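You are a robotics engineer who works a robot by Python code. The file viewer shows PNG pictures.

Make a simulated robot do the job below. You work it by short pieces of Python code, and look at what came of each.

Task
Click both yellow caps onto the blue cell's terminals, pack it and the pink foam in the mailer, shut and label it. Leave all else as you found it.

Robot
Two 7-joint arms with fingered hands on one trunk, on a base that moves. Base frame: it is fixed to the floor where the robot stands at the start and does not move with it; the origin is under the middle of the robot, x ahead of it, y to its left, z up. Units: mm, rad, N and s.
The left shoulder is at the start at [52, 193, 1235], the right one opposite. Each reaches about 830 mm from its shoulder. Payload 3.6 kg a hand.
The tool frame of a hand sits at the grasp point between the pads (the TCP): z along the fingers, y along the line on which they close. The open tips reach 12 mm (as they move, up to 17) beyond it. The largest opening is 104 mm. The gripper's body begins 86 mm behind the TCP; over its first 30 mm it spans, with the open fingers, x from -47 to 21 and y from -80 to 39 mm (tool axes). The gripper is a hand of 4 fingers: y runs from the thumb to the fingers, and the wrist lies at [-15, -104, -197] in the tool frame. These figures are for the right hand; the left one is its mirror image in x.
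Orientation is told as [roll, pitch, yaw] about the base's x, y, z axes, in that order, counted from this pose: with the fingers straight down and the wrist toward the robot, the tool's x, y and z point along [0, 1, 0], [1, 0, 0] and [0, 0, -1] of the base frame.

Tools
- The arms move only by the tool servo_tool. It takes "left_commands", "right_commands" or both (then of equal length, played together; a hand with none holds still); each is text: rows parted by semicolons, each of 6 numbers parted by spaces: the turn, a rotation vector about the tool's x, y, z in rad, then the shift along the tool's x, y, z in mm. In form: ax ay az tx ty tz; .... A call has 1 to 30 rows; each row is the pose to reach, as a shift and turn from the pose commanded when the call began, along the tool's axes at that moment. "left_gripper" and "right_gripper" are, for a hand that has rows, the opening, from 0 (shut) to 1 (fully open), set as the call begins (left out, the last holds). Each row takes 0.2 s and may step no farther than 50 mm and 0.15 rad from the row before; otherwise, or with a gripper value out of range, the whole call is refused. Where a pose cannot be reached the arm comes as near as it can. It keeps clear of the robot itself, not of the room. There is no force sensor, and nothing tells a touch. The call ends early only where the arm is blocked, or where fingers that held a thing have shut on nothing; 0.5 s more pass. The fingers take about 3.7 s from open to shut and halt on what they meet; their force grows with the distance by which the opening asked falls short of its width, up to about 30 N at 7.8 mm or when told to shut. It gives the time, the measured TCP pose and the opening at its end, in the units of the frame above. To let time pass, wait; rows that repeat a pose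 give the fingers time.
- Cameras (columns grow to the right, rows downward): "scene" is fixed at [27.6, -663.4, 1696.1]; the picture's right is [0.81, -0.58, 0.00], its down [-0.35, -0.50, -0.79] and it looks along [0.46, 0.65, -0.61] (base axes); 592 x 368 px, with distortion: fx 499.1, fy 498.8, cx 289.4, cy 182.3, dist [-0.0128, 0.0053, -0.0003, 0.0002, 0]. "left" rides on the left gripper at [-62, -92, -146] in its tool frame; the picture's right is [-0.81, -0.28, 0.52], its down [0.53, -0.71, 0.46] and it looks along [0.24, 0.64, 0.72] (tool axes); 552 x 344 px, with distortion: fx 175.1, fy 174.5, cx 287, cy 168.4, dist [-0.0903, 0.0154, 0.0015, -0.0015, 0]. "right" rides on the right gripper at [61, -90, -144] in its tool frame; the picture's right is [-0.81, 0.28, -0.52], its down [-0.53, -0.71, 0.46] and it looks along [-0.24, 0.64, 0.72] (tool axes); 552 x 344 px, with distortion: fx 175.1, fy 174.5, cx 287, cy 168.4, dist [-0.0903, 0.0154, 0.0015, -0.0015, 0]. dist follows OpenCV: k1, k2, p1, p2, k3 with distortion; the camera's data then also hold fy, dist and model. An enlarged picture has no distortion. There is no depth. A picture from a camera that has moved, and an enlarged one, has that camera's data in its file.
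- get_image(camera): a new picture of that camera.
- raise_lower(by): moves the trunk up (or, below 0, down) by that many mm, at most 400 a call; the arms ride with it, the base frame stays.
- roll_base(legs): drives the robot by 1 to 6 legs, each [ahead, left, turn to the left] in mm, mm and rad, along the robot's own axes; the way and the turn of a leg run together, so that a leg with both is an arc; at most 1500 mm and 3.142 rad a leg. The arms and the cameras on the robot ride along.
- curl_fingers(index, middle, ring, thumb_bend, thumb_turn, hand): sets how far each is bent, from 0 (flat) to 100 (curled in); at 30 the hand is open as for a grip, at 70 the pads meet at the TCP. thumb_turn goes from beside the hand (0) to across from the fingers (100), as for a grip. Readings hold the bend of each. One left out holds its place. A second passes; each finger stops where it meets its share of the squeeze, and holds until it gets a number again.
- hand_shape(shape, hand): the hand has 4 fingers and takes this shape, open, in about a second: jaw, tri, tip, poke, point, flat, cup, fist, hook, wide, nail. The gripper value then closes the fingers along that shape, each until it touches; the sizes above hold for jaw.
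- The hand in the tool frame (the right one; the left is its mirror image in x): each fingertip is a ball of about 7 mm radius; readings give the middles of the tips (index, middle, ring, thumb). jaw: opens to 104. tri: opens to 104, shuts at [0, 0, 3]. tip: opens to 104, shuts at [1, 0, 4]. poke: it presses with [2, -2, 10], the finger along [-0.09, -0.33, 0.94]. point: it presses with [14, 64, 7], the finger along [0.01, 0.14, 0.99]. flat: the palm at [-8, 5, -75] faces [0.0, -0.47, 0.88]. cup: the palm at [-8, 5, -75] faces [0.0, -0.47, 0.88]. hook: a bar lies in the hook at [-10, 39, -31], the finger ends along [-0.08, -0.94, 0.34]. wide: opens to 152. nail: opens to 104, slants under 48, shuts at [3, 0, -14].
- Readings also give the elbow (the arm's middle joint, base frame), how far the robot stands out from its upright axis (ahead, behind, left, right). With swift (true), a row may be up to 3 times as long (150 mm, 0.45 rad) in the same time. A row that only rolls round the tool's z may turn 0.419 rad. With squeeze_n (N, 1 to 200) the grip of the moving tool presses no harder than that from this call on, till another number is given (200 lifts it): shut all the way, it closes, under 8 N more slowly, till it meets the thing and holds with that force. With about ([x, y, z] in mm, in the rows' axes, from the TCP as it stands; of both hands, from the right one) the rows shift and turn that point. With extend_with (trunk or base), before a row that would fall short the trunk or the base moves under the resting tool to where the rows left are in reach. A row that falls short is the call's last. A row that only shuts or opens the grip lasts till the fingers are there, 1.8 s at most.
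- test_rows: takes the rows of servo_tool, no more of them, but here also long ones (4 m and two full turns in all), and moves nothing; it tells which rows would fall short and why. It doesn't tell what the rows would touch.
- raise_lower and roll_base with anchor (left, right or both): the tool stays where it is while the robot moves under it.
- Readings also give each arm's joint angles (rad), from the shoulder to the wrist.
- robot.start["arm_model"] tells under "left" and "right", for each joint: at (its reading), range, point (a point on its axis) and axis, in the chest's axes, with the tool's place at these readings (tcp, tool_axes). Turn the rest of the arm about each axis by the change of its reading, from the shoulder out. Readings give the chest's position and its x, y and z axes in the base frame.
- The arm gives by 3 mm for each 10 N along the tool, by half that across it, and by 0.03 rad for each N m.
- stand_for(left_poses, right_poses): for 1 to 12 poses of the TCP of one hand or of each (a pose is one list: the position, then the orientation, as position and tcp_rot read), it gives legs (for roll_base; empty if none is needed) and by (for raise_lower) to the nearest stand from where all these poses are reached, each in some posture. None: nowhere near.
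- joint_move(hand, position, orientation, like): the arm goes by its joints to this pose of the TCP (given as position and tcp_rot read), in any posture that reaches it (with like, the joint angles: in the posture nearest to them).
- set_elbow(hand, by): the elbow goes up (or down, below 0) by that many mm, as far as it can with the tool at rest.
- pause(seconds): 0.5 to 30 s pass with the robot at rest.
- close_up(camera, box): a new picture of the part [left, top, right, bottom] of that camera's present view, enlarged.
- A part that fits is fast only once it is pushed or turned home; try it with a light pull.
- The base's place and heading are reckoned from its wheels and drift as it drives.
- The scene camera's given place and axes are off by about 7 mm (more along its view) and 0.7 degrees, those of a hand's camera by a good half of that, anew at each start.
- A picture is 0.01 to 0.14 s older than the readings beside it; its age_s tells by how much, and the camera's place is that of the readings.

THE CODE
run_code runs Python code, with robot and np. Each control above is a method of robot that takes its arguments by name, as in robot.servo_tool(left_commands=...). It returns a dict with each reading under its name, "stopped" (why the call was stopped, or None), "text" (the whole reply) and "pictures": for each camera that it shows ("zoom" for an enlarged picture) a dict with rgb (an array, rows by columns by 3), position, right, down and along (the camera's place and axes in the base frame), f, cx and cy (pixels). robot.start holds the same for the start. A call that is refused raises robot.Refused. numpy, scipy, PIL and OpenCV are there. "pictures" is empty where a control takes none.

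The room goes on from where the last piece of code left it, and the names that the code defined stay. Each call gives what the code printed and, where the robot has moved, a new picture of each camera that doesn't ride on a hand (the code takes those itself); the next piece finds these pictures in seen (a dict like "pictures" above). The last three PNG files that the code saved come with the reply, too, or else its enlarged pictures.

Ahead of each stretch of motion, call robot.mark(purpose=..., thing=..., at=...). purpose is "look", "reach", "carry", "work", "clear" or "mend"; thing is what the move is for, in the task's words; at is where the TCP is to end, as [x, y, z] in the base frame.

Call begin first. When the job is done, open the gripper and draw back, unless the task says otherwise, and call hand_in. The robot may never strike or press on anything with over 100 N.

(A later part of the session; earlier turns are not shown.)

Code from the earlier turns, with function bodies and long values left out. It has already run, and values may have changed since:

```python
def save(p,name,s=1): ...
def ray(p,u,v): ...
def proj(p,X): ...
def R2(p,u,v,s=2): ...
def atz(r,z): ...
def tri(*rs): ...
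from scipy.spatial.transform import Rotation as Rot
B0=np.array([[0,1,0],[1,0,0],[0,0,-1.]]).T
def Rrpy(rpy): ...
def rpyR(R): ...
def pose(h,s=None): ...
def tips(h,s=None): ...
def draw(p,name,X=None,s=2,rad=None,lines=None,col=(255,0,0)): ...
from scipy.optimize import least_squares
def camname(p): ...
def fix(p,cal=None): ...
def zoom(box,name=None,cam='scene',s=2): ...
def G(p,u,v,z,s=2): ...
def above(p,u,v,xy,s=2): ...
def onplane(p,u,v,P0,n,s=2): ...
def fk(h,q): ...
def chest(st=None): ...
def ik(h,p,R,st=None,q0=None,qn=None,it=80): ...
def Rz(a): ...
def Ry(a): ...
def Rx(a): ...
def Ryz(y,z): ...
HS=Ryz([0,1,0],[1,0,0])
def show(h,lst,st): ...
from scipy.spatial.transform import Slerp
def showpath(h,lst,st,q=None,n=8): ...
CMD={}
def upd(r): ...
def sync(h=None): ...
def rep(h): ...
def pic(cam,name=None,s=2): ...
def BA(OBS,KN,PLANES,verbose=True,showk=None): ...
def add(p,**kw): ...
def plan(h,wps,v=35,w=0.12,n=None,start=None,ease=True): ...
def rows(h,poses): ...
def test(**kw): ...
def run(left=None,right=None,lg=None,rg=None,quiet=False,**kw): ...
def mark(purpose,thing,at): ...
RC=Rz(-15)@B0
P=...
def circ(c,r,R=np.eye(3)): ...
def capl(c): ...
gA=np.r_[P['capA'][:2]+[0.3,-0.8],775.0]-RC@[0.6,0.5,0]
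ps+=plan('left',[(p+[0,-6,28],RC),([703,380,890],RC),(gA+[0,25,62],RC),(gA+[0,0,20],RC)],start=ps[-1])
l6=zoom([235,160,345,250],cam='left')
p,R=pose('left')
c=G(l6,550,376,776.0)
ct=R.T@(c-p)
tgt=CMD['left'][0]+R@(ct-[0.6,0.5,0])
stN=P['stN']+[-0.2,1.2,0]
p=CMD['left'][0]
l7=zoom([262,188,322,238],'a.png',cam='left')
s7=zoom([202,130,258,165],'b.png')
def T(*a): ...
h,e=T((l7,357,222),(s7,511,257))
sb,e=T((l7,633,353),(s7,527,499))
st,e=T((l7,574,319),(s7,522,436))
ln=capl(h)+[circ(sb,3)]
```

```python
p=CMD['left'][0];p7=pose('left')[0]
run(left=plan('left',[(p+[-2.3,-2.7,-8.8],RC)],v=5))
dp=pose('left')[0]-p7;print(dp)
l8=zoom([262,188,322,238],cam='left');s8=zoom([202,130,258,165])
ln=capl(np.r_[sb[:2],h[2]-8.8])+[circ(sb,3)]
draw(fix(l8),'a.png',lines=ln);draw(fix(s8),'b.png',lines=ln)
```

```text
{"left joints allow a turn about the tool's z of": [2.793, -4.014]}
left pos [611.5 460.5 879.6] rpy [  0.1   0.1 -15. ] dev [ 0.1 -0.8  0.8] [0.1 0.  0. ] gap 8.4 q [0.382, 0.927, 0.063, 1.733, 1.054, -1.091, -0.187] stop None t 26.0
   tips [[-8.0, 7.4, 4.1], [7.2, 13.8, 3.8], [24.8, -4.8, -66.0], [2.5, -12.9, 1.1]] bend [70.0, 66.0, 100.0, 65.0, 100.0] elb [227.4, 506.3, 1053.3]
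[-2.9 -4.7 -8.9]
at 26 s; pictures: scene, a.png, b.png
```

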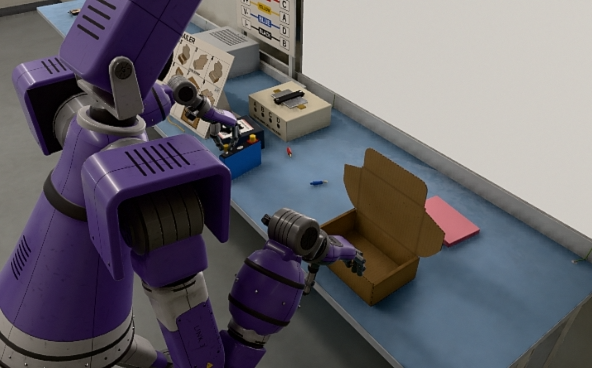

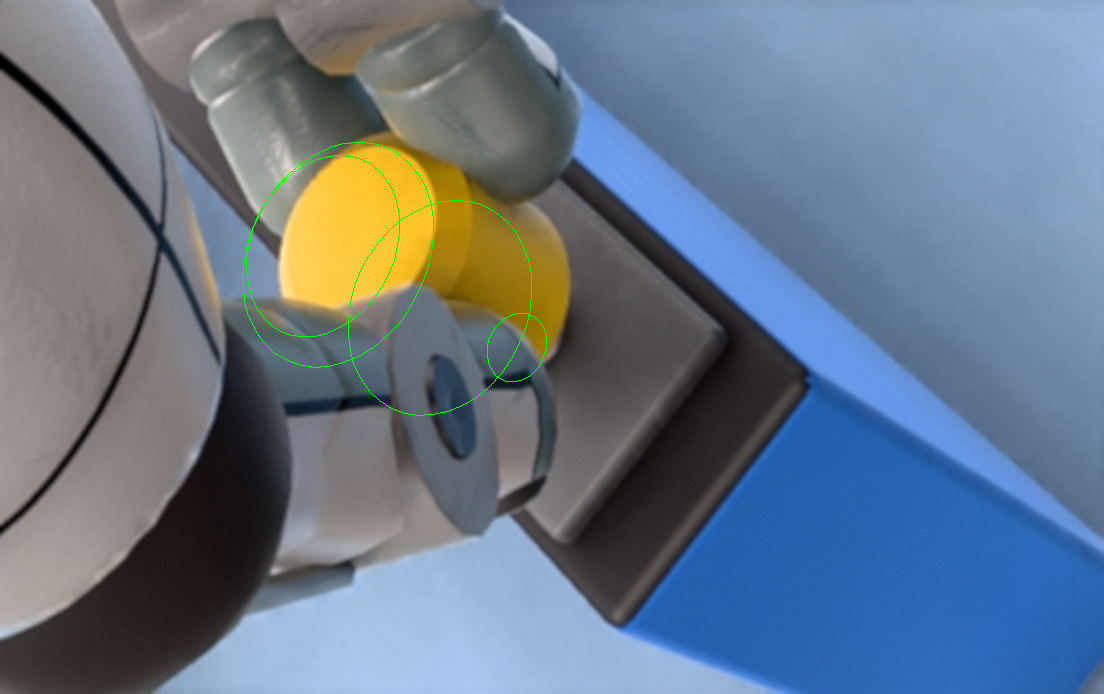

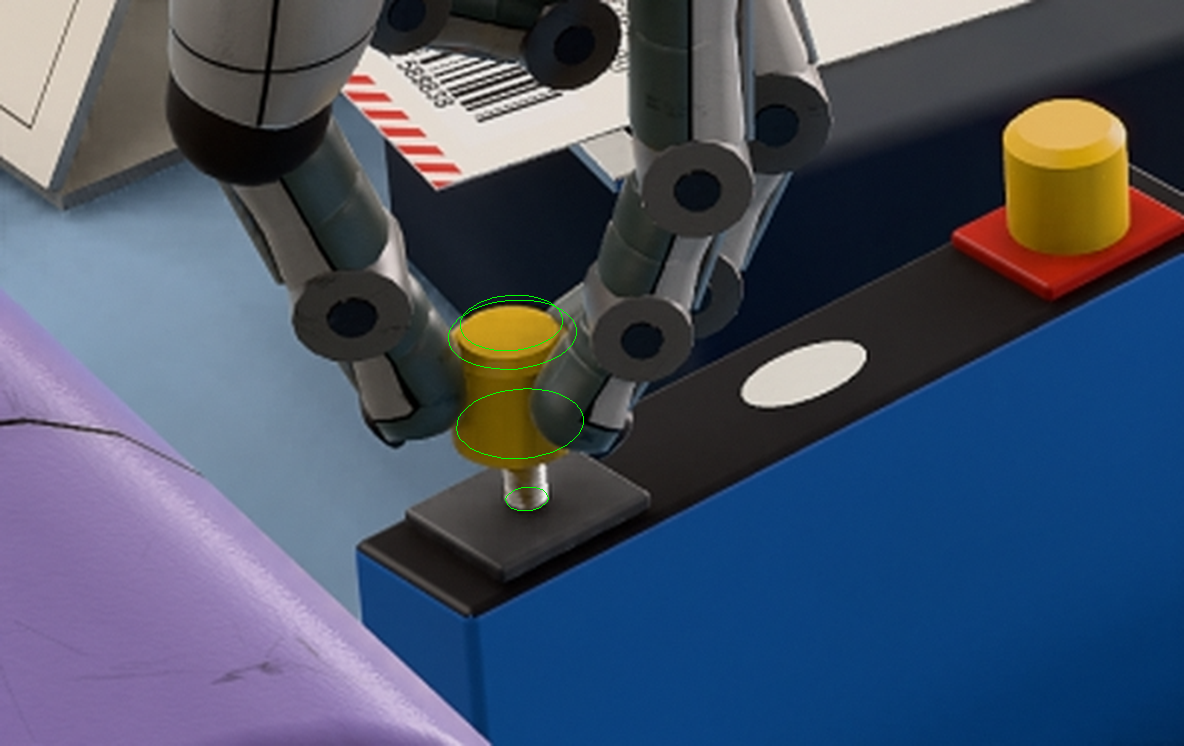

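```python
c7=np.array([T((l7,823,357),(s7,503,572))[0],T((l7,671,559),(s7,405,512))[0]])
c8=np.array([T((l8,724,337),(s7,503,572))[0],T((l8,567,542),(s7,405,512))[0]])
print(c7,c8)
h8,e=T((l8,358,228),(s8,507,330));print(h8,e)
sb8=sb+(c8-c7).mean(0);print(sb8, sb8-h8)
# single-camera version with known heights
k7=np.mean([G(l7,823,357,852.3),G(l7,671,559,852.3)],0);k8=np.mean([G(l8,724,337,852.3),G(l8,567,542,852.3)],0)
print(sb+k8-k7-G(l8,358,228,882.1), sb-G(s8,507,330,882.1))
```

```text
[[602.951 452.465 851.447]
 [598.881 473.319 851.845]] [[601.845 450.239 853.11 ]
 [597.697 470.702 853.79 ]]
[612.157 461.832 884.02 ] [0.1, 0.1]
[613.72  463.191 854.145] [  1.562   1.358 -29.875]
[  1.071   1.158 -29.759] [  1.397   1.151 -29.759]
at 26 s; pictures: none, as the robot has not moved
```

```python
p=CMD['left'][0]+[1.2,1.1,0]
mark('work','yellow cap',p+[0,0,-19])
run(left=[(p+[0,0,-z],RC) for z in (0.7,3.5,7,10,13,16,19)])
l9=zoom([262,188,322,238],cam='left');s9=zoom([202,130,258,165])
ln=capl(sb+[0,0,17])
draw(fix(l9),'a.png',lines=ln);draw(fix(s9),'b.png',lines=ln)
```

```text
{"left joints allow a turn about the tool's z of": [2.618, -4.014]}
left pos [612.6 462.6 865.8] rpy [  0.1  -0.4 -14.8] dev [0.  0.2 6. ] [ 0.  -0.4  0.2] gap 9.3 q [0.379, 0.909, 0.051, 1.702, 1.044, -1.054, -0.213] stop None t 27.6
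   tips [[-9.2, 8.2, 4.3], [11.8, 11.5, 1.7], [24.8, -4.8, -66.0], [-3.7, -12.5, 2.2]] bend [70.0, 69.0, 100.0, 65.0, 100.0] elb [225.8, 500.1, 1045.7]
at 28 s; pictures: scene, a.png, b.png
```

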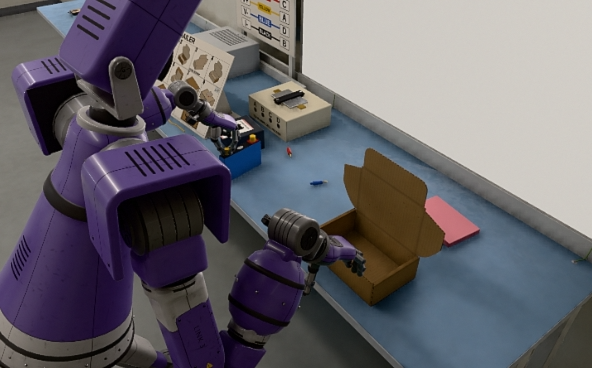

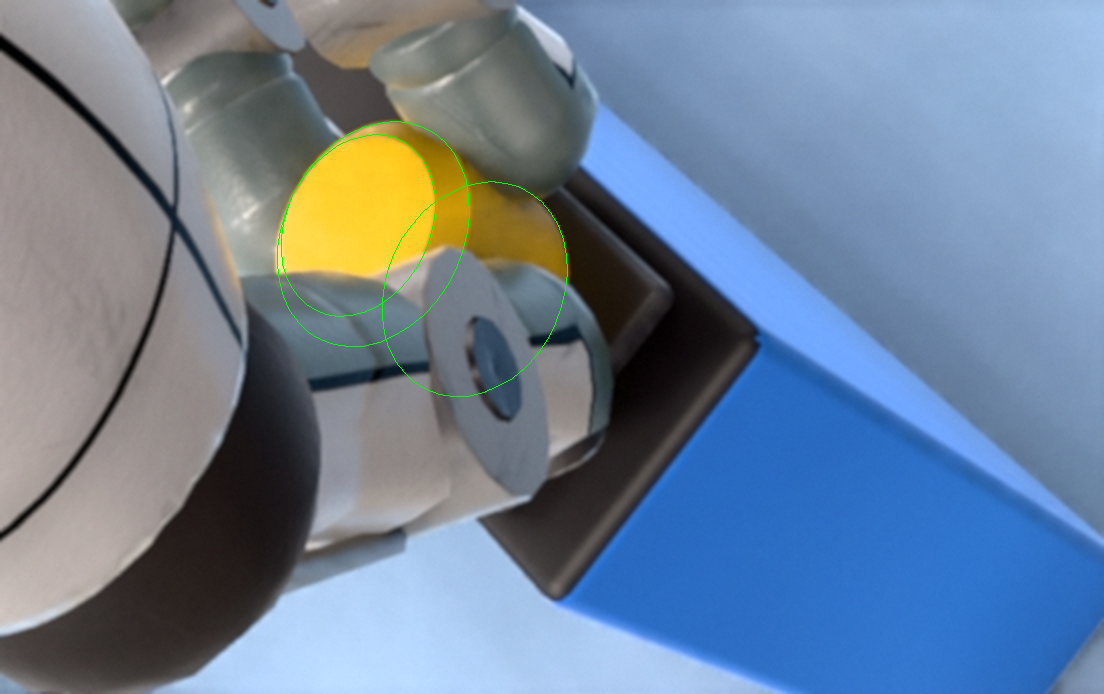

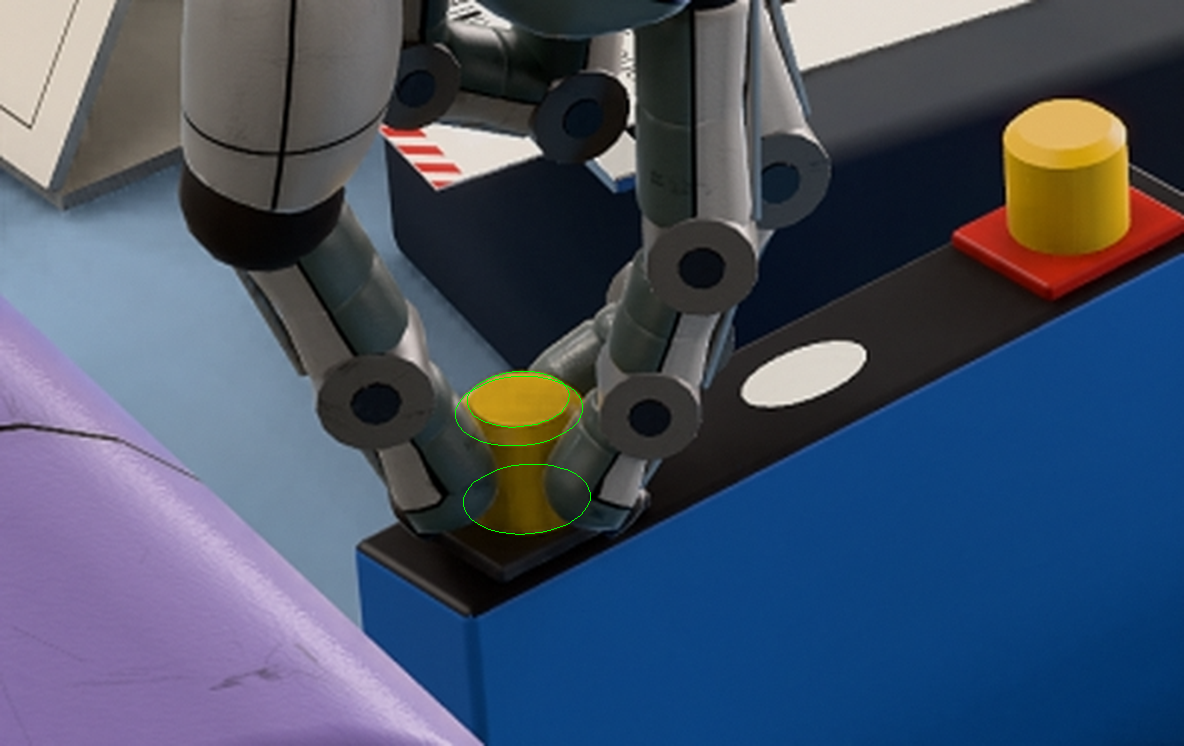

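```python
p=CMD['left'][0]
run(left=[(p+[0,0,z],RC) for z in (1.5,3,5,7,9,11,12.5)],lg=0,squeeze_n=3)
l9=zoom([262,188,322,238],cam='left');s9=zoom([202,130,258,165])
draw(fix(l9),'a.png',lines=ln);draw(fix(s9),'b.png',lines=ln)
```

```text
{"left joints allow a turn about the tool's z of": [2.618, -4.014]}
left pos [612.9 463.2 870.9] rpy [ -0.1   0.2 -14.9] dev [ 0.3  0.8 -1.4] [-0.1  0.2  0.1] gap 9.4 q [0.386, 0.918, 0.051, 1.712, 1.051, -1.073, -0.202] stop None t 29.3
   tips [[-8.6, 10.4, 3.2], [9.4, 13.3, 4.4], [25.0, -6.0, -62.1], [0.6, -14.0, 2.6]] bend [67.0, 65.0, 99.0, 66.0, 100.0] elb [226.8, 504.0, 1046.5]
at 29 s; pictures: scene, a.png, b.png
```

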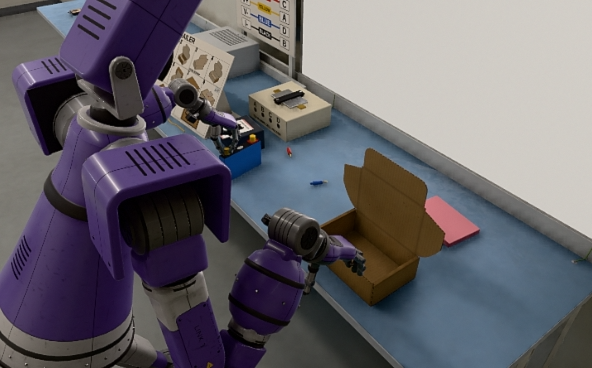

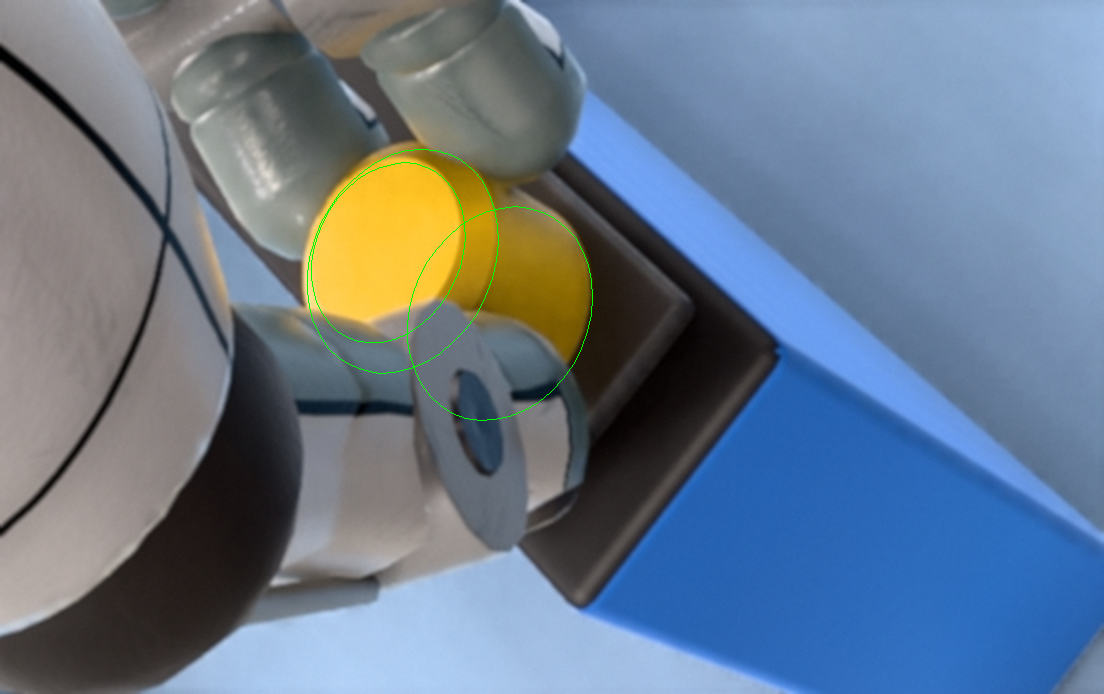

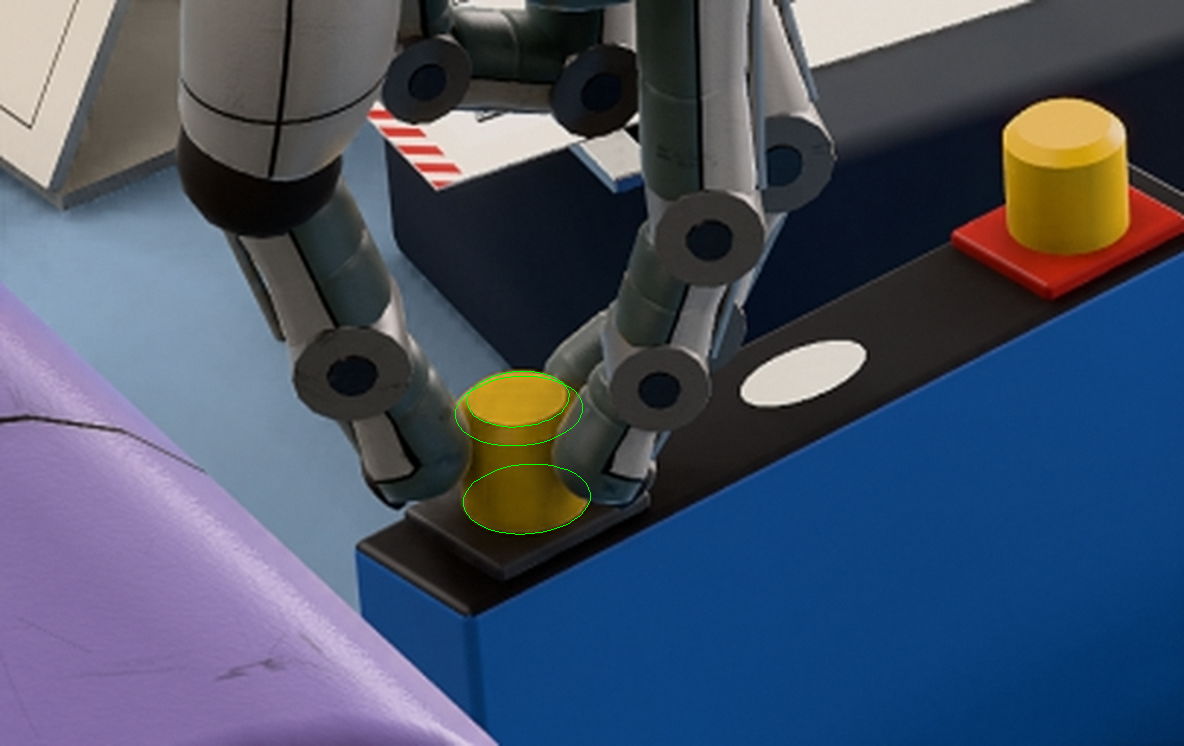

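```python
print(G(s9,471,614,850),G(s9,357,547,850),G(s9,803,373,850),G(s9,1065,123,870.0),G(s9,518,400,870.0))
CC=np.array([665.7,473.6,805.3]);az=9.6;uC=Rz(az)@[1,0,0]
for pit in (25,32):
    RG=Rz(az)@Ry(pit)@HS;gC=CC-36*uC+[0,0,18]
    p=CMD['left'][0]
    ps=[(p+[0,0,2],RC),(p+[0,0,6],RC)]
    Rm=Slerp([0,1],Rot.from_matrix([RC,RG]))
    ps+=plan('left',[(p+[-8,0,32],Rm(0.08).as_matrix()),(gC-70*uC+[0,0,62],Rm(0.7).as_matrix()),(gC-62*uC+[0,0,22],RG)],start=ps[-1],w=0.135)
    n0=len(ps)
    RH=Rz(-45)@Rx(-90)@Ry(pit)@HS
    ps2=[(gC,RG),(gC+[0,0,30],RG),(np.array([620,230,885.]),RH)]
    print(pit,n0);test(left=ps+ps2)
```

```text
[595.422 447.996 850.   ] [590.654 472.13  850.   ] [665.775 474.112 850.   ] [717.143 482.445 870.   ] [614.261 464.528 870.   ]
25 20
every row is in reach
left fingertips at the last pose, as now bent (base frame): [[629.0, 229.0, 876.0], [612.0, 223.0, 873.0], [574.0, 280.0, 892.0], [619.0, 227.0, 900.0]]
32 19
every row is in reach
left fingertips at the last pose, as now bent (base frame): [[629.0, 228.0, 876.0], [611.0, 224.0, 873.0], [581.0, 285.0, 892.0], [619.0, 227.0, 900.0]]
at 29 s; pictures: scene
```

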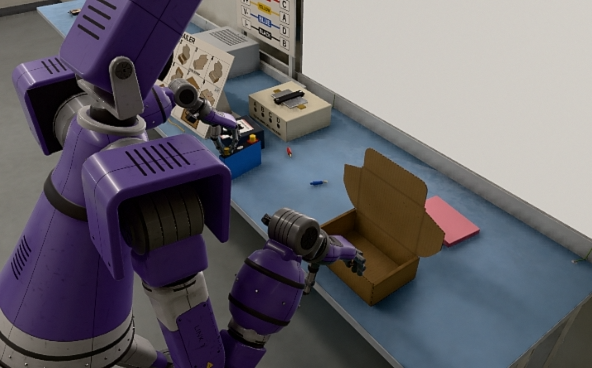

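```python
pit=30
RG=Rz(az)@Ry(pit)@HS;gC=CC-36*uC+[0,0,18]
p=CMD['left'][0]
ps=[(p+[0,0,2],RC),(p+[0,0,6],RC)]
Rm=Slerp([0,1],Rot.from_matrix([RC,RG]))
ps+=plan('left',[(p+[-8,0,32],Rm(0.08).as_matrix()),(gC-68*uC+[0,0,62],Rm(0.7).as_matrix()),(gC-64*uC+[0,0,22],RG)],start=ps[-1],w=0.135)
mark('reach','blue cell',gC)
run(left=ps,lg=0.7,squeeze_n=200)
upd(robot.hand_shape(shape='jaw',hand='left'));rep('left')
def boxl(c,R,d):
    d=np.array(d)/2;V=lambda a,b,e:np.array(c)+R@(d*[a,b,e])
    o=[]
    for e in(-1,1):o.append([V(-1,-1,e),V(1,-1,e),V(1,1,e),V(-1,1,e),V(-1,-1,e)])
    for a in(-1,1):
        for b in(-1,1):o.append([V(a,b,-1),V(a,b,1)])
    return o
CD=[147.5,26.3,90]
l10=zoom([200,110,420,290],cam='left');draw(fix(l10),'a.png',tips('left'),rad=7,lines=boxl(CC,Rz(az),CD))
```

```text
{"left joints allow a turn about the tool's z of": [3.491, -2.618]}
left pos [567.  456.9 844.7] rpy [-60.1   0.1  99.6] dev [-0.1 -0.  -0.6] [-0.  -0.1  0. ] gap 71.0 q [0.199, 0.86, -0.531, 1.981, -0.569, -1.466, 3.016] stop None t 34.9
   tips [[-9.1, 43.9, 3.7], [9.6, 43.0, 4.2], [26.2, -7.5, -55.9], [-0.4, -44.2, 3.5]] bend [42.0, 42.0, 95.0, 43.0, 99.0] elb [184.3, 482.7, 1018.0]
left pos [567.1 456.8 844.8] rpy [-60.   -0.1  99.6] dev [-0.  -0.1 -0.5] [ 0.1 -0.  -0. ] gap 96.2 q [0.199, 0.862, -0.532, 1.981, -0.569, -1.466, 3.016] stop None t 35.8
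   tips [[-6.2, 57.8, 2.8], [11.5, 59.1, 4.3], [27.8, 50.3, 1.8], [-0.4, -59.1, 1.2]] bend [31.0, 30.0, 37.0, 34.0, 98.0] elb [184.3, 482.7, 1018.0]
at 36 s; pictures: scene, a.png
```

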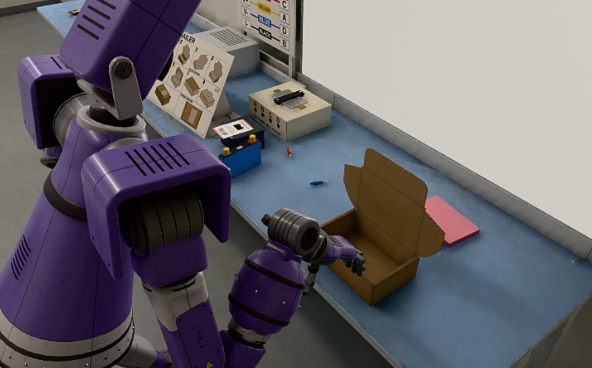

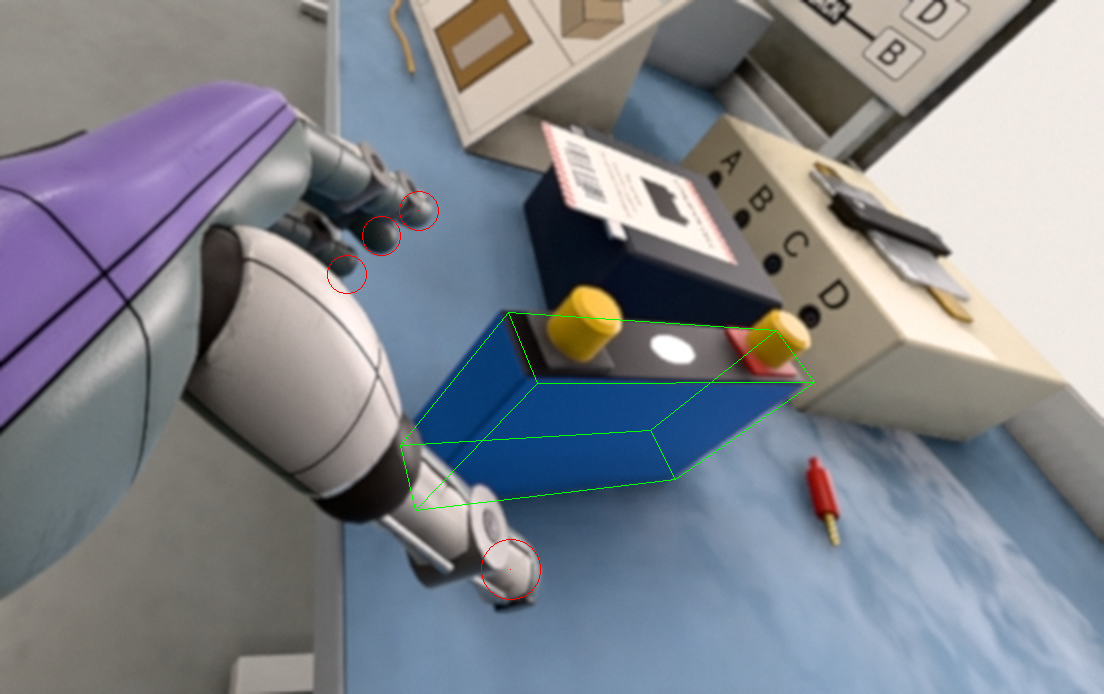

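```python
l10b=zoom([300,130,370,190],'b.png',cam='left')
l10c=zoom([255,40,390,160],'c.png',cam='left')
ps=plan('left',[(gC-0.5*uC,RG)],v=16)
test(left=ps)
run(left=ps,lg=0.55)
l11=zoom([200,110,420,290],cam='left');draw(fix(l11),'a.png',tips('left'),rad=7,lines=boxl(CC,Rz(az),CD))
```

```text
every row is in reach
left fingertips at the last pose, as now bent (base frame): [[624.0, 527.0, 828.0], [617.0, 525.0, 813.0], [606.0, 523.0, 799.0], [640.0, 409.0, 824.0]]
{"left joints allow a turn about the tool's z of": [3.316, -3.84]}
left pos [630.4 467.  823.3] rpy [-60.   -0.1  99.7] dev [ 0.7 -0.5  0. ] [ 0.1 -0.   0.1] gap 48.5 q [0.279, 0.55, -0.281, 1.728, -0.675, -1.197, 2.756] stop None t 37.6
   tips [[-5.5, 32.0, 3.4], [10.4, 33.8, 3.0], [28.4, 37.7, -0.1], [-0.5, -27.2, 3.8]] bend [50.0, 49.0, 48.0, 55.0, 100.0] elb [197.8, 409.2, 963.3]
at 38 s; pictures: scene, b.png, c.png, a.png
```

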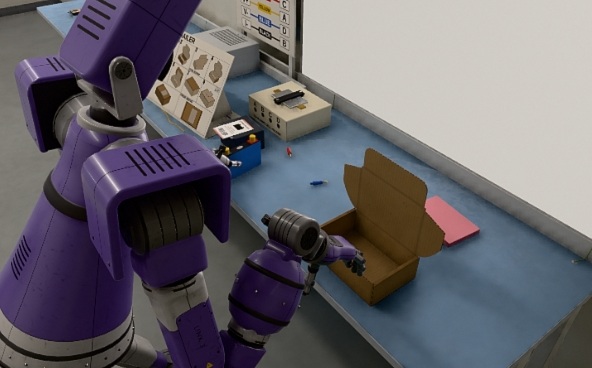

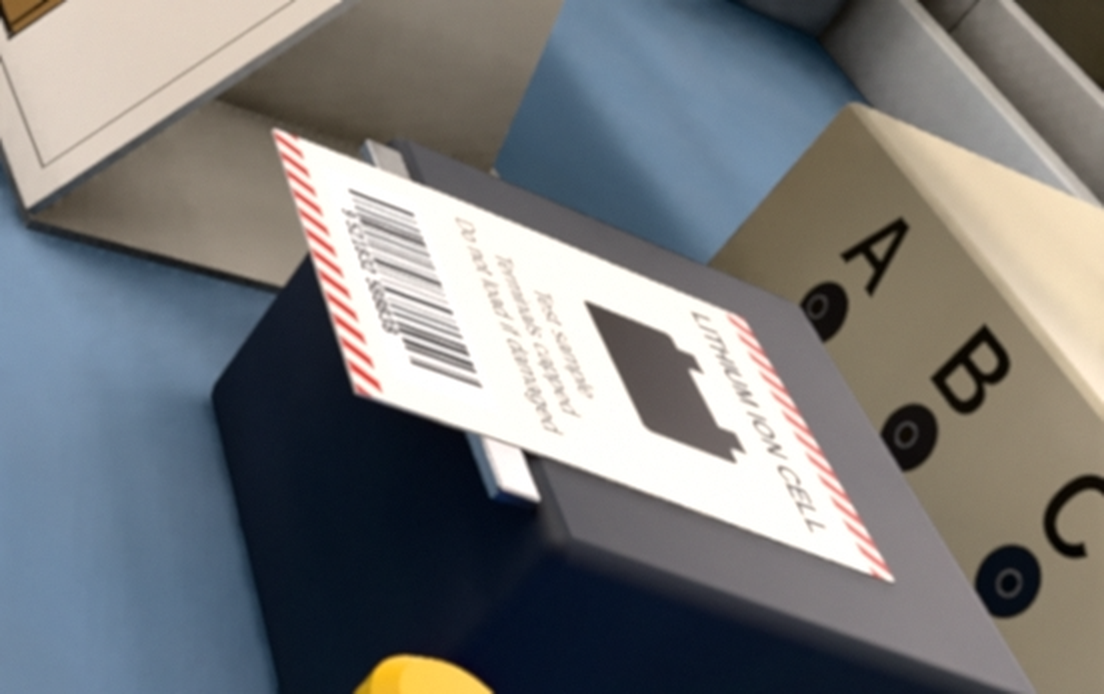

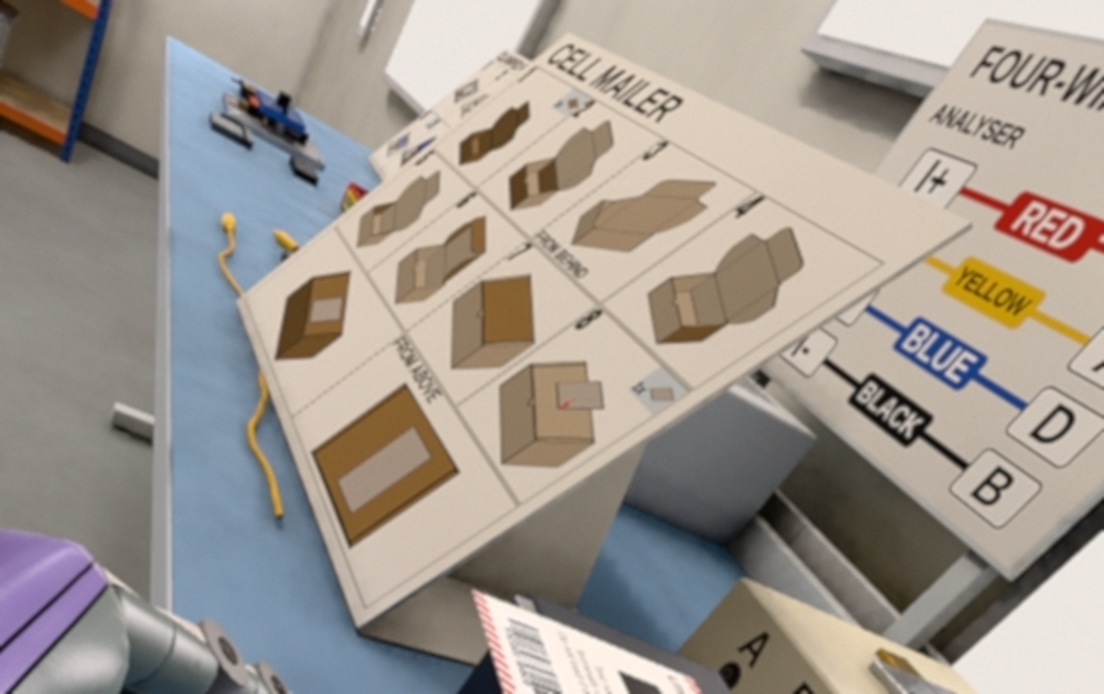

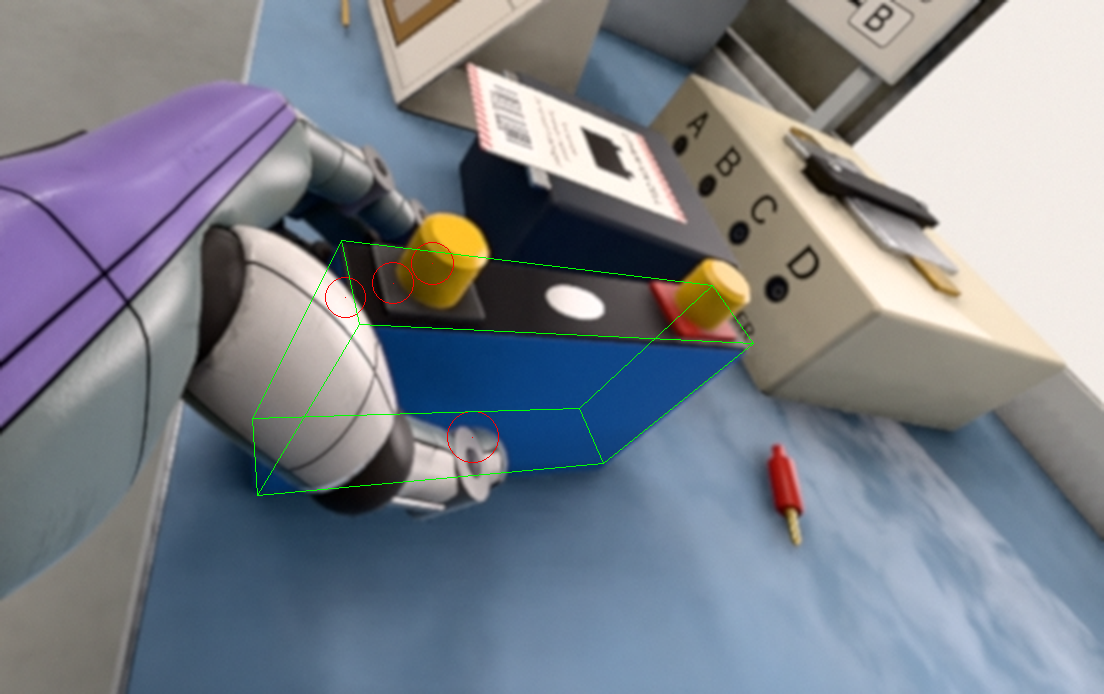

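```python
run(left=[CMD['left']],lg=0.0)
p=CMD['left'][0]
mark('carry','blue cell',[620,230,885])
run(left=[(p+[0,0,z],RG) for z in (3,9,17,24)])
l12=zoom([200,110,420,290],cam='left');draw(fix(l12),'a.png',tips('left'),rad=7,lines=boxl(CC+[0,0,23],Rz(az),CD))
s12=zoom([200,115,296,180]);draw(fix(s12),'b.png',lines=boxl(CC+[0,0,23],Rz(az),CD))
```

```text
{"left joints allow a turn about the tool's z of": [3.316, -3.84]}
left pos [630.5 467.9 825. ] rpy [-60.   -0.1  99.6] dev [0.8 0.4 1.7] [ 0.1 -0.  -0. ] gap 19.4 q [0.279, 0.552, -0.283, 1.728, -0.677, -1.197, 2.756] stop None t 39.9
   tips [[-6.9, 17.7, 3.5], [10.1, 18.5, 3.6], [28.3, 19.0, -0.4], [-1.0, -16.7, 2.5]] bend [62.0, 61.0, 61.0, 62.0, 100.0] elb [197.5, 411.4, 965.3]
{"left joints allow a turn about the tool's z of": [3.316, -3.84]}
left pos [628.3 468.2 848.1] rpy [-59.6   0.1  99.6] dev [-1.4  0.7  0.8] [-0.1  0.4  0. ] gap 17.7 q [0.253, 0.52, -0.201, 1.819, -0.651, -1.215, 2.637] stop None t 41.0
   tips [[-7.1, 16.4, 3.9], [11.2, 19.0, 4.0], [28.5, 18.0, -0.2], [0.3, -17.5, 3.6]] bend [62.0, 62.0, 62.0, 62.0, 100.0] elb [191.3, 404.0, 958.1]
at 41 s; pictures: scene, a.png, b.png
```

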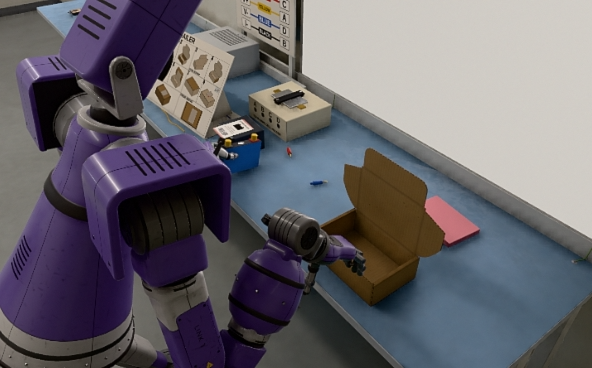

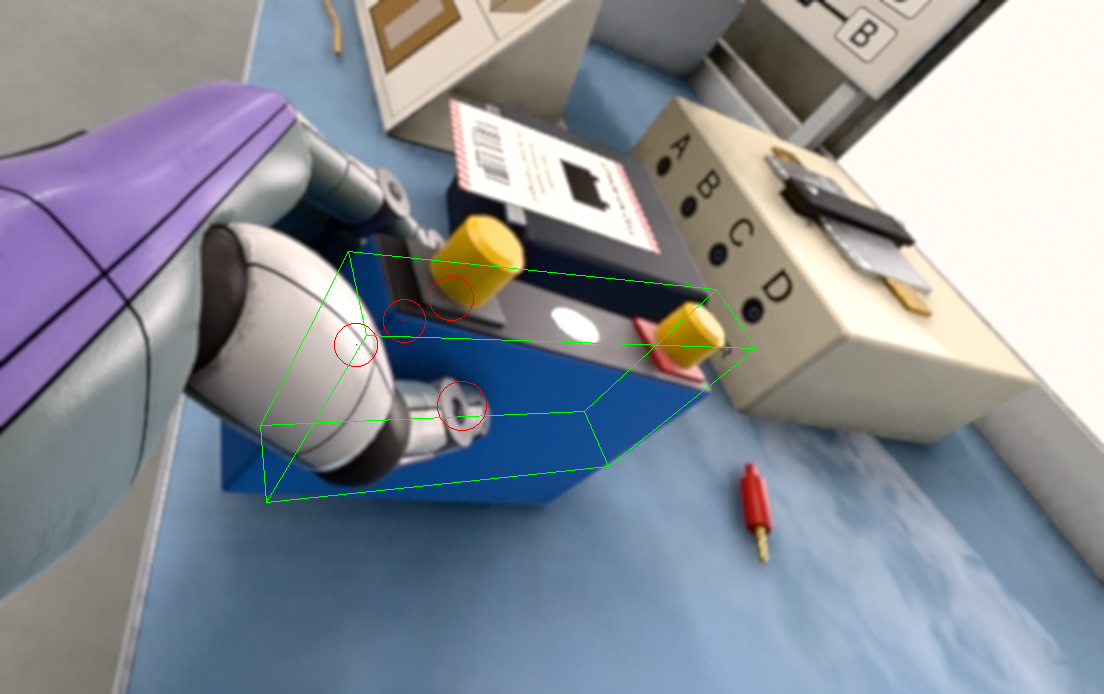

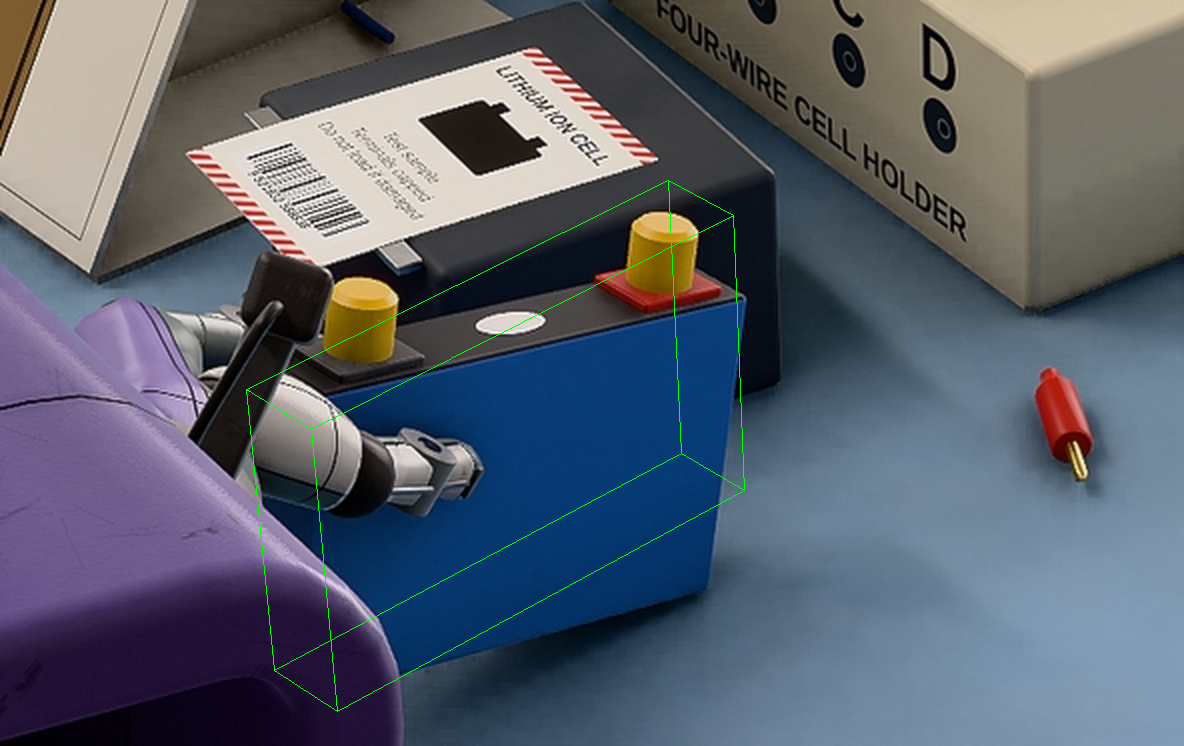

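```python
p=CMD['left'][0]
def RL(a,b,pit=30): return Rz(a)@Rx(-b)@Ry(pit)@HS
ps=plan('left',[(p+[0,-10,32],RL(az-3,32))],v=8,w=0.1)
run(left=ps)
l13=zoom([200,110,420,290],'a.png',cam='left')
s13=zoom([200,115,296,180],'b.png')
```

```text
{"left joints allow a turn about the tool's z of": [1.396, -1.92]}
left pos [628.8 455.8 879.7] rpy [-59.6  31.7  97.1] dev [-0.9 -1.7  0.4] [0.2 0.3 0.3] gap 17.2 q [0.175, 0.565, 0.086, 2.007, 0.026, -1.131, 2.553] stop None t 42.8
   tips [[-8.2, 17.5, 3.7], [9.4, 16.7, 3.0], [26.9, 17.7, -0.1], [0.3, -17.9, 3.2]] bend [62.0, 62.0, 62.0, 62.0, 100.0] elb [169.4, 426.2, 973.9]
at 43 s; pictures: scene, a.png, b.png
```

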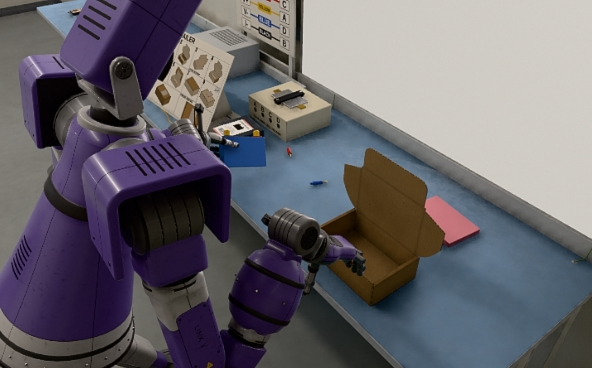

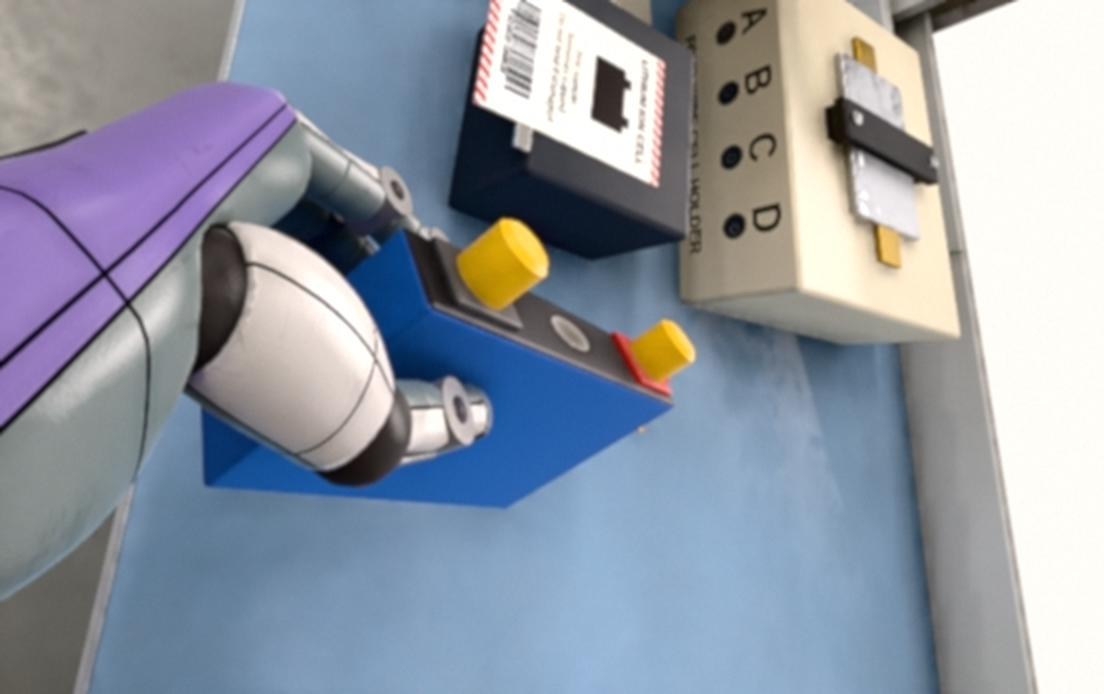

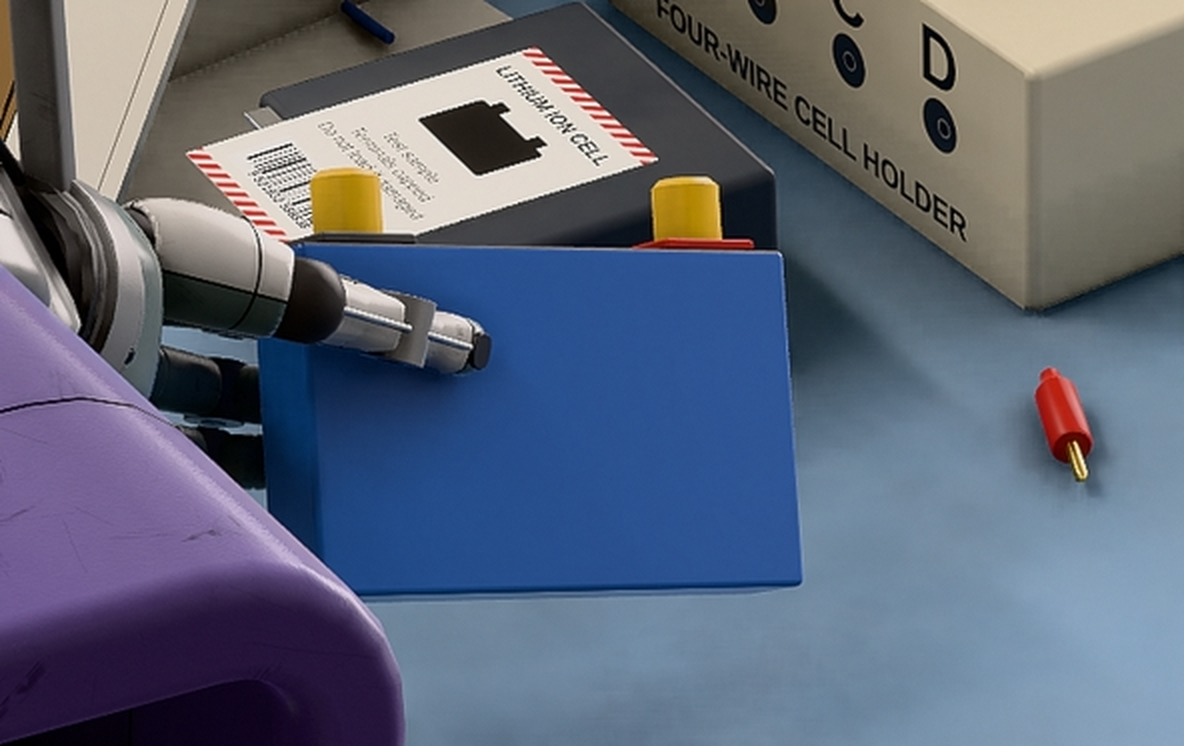

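```python
def fitbox(obs,c0,R0_,dims,verbose=True):
    d=np.array(dims)/2
    def res(x):
        R=Rot.from_rotvec(x[3:]/100).as_matrix()@R0_;r=[]
        for p,u,v,s in obs:
            o,dr=R2(fix(p),u,v);X=np.array(c0)+x[:3]+R@(d*np.array(s))
            r+=list(np.cross(X-o,dr))
        return np.r_[r,x*0.002]
    s=least_squares(res,np.zeros(6))
    R=Rot.from_rotvec(s.x[3:]/100).as_matrix()@R0_;c=np.array(c0)+s.x[:3]
    if verbose: print('res',np.linalg.norm(s.fun[:-6].reshape(-1,3),axis=1).round(1))
    return c,R
p,R=pose('left')
c,Rc=fitbox([(s13,303,243,(-1,-1,1)),(s13,781,253,(1,-1,1)),(s13,802,583,(1,-1,-1)),(l13,431,308,(-1,-1,1)),(l13,404,230,(-1,1,1)),(l13,673,405,(1,-1,1)),(l13,509,507,(1,-1,-1)),(l13,206,485,(-1,-1,-1))],p+[30,0,-20],Rz(az)@Rx(-30)@Ry(20),CD)
cT=R.T@(c-p);RT=R.T@Rc;print(c,cT,RT,'tcp in cell',Rc.T@(p-c),'lowest',min(v[2] for l_ in boxl(c,Rc,CD) for v in l_))
```

```text
res [1.9 0.9 1.4 0.9 1.1 2.5 0.4 1. ]
[657.702 445.181 851.143] [13.517  3.041 39.644] [[-0.15   0.015 -0.989]
 [ 0.02   1.     0.012]
 [ 0.988 -0.018 -0.15 ]] tcp in cell [-37.22   -2.528  19.283] lowest 784.9292378208233
at 43 s; pictures: none, as the robot has not moved
```

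```python
aH=-55
RcH=Rz(aH)@Rx(-90)   # cell frame flat: a, b(down), e
cH=np.array([645,190,872.])
RLH=RL(aH,90,8.6);pLH=cH-RLH@[13.5,0,39.6]
RRH=Rz(aH+90)@B0;pRH=cH+RcH[:,0]*12+[0,0,58]
print(pLH,pRH,RcH)
pl=plan('left',[(pLH,RLH)],v=18,w=0.09)
pr=plan('right',[([570,-10,935],Rz(15)@B0),(pRH,RRH)],n=len(pl)+1)
pl.append(pl[-1])
print(len(pl));test(left=pl+[pl[-1]],right=pr+[(cH,RRH)])
```

```text
[639.485 231.473 872.   ] [651.883 180.17  930.   ] [[ 0.574  0.     0.819]
 [-0.819  0.     0.574]
 [ 0.    -1.     0.   ]]
16
every row is in reach
left fingertips at the last pose, as now bent (base frame): [[648.0, 232.0, 856.0], [631.0, 224.0, 856.0], [615.0, 220.0, 855.0], [641.0, 229.0, 891.0]]
right fingertips at the last pose, as now bent (base frame): [[689.0, 229.0, 871.0], [700.0, 215.0, 870.0], [709.0, 202.0, 874.0], [597.0, 157.0, 872.0]]
at 43 s; pictures: scene
```

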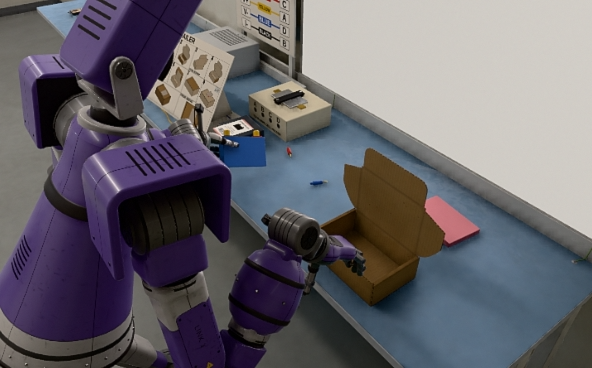

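```python
mark('carry','blue cell',pLH)
CMD['right']=(np.array([513.6,-138.5,912.6]),B0)
pr=plan('right',[([570,-10,935],Rz(15)@B0),(pRH,RRH)],n=len(pl))
run(left=pl,right=pr,rg=1.0)
l14=zoom([200,110,420,290],cam='left');draw(fix(l14),'a.png',tips('right'),rad=7,lines=boxl(cH,RcH,CD))
r14=zoom([150,120,370,300],cam='right');draw(fix(r14),'b.png',tips('right'),rad=7,lines=boxl(cH,RcH,CD))
s14=zoom([240,145,336,215]);draw(fix(s14),'c.png',tips('right'),rad=7,lines=boxl(cH,RcH,CD))
```

```text
{"left joints allow a turn about the tool's z of": [1.047, -1.571], "right joints allow a turn about the tool's z of": [1.396, -1.745]}
left pos [640.2 231.  872.8] rpy [-47.8  89.9  68.5] dev [ 0.7 -0.5  0.8] [ 0.1 -0.  -0.1] gap 18.4 q [0.469, 0.541, -0.075, 1.634, 1.356, -1.21, 2.014] stop None t 46.5
   tips [[-3.2, 17.7, 4.3], [11.2, 18.4, 4.0], [28.1, 15.7, 0.9], [-1.3, -17.0, 3.0]] bend [61.0, 62.0, 63.0, 62.0, 100.0] elb [249.5, 411.4, 973.1]
right pos [651.2 181.5 930.8] rpy [ 0.1  0.1 35.2] dev [-0.7  1.3  0.8] [0.1 0.1 0.2] gap 103.5 q [1.148, 0.031, -0.906, 1.597, 0.41, -1.428, 0.408] stop None t 46.5
   tips [[6.6, 57.8, 3.3], [-11.3, 59.8, 4.1], [-27.8, 59.0, 0.5], [0.2, -59.1, 1.8]] bend [30.0, 30.0, 30.0, 30.0, 97.0] elb [425.7, -115.6, 1023.8]
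at 46 s; pictures: scene, a.png, b.png, c.png
```

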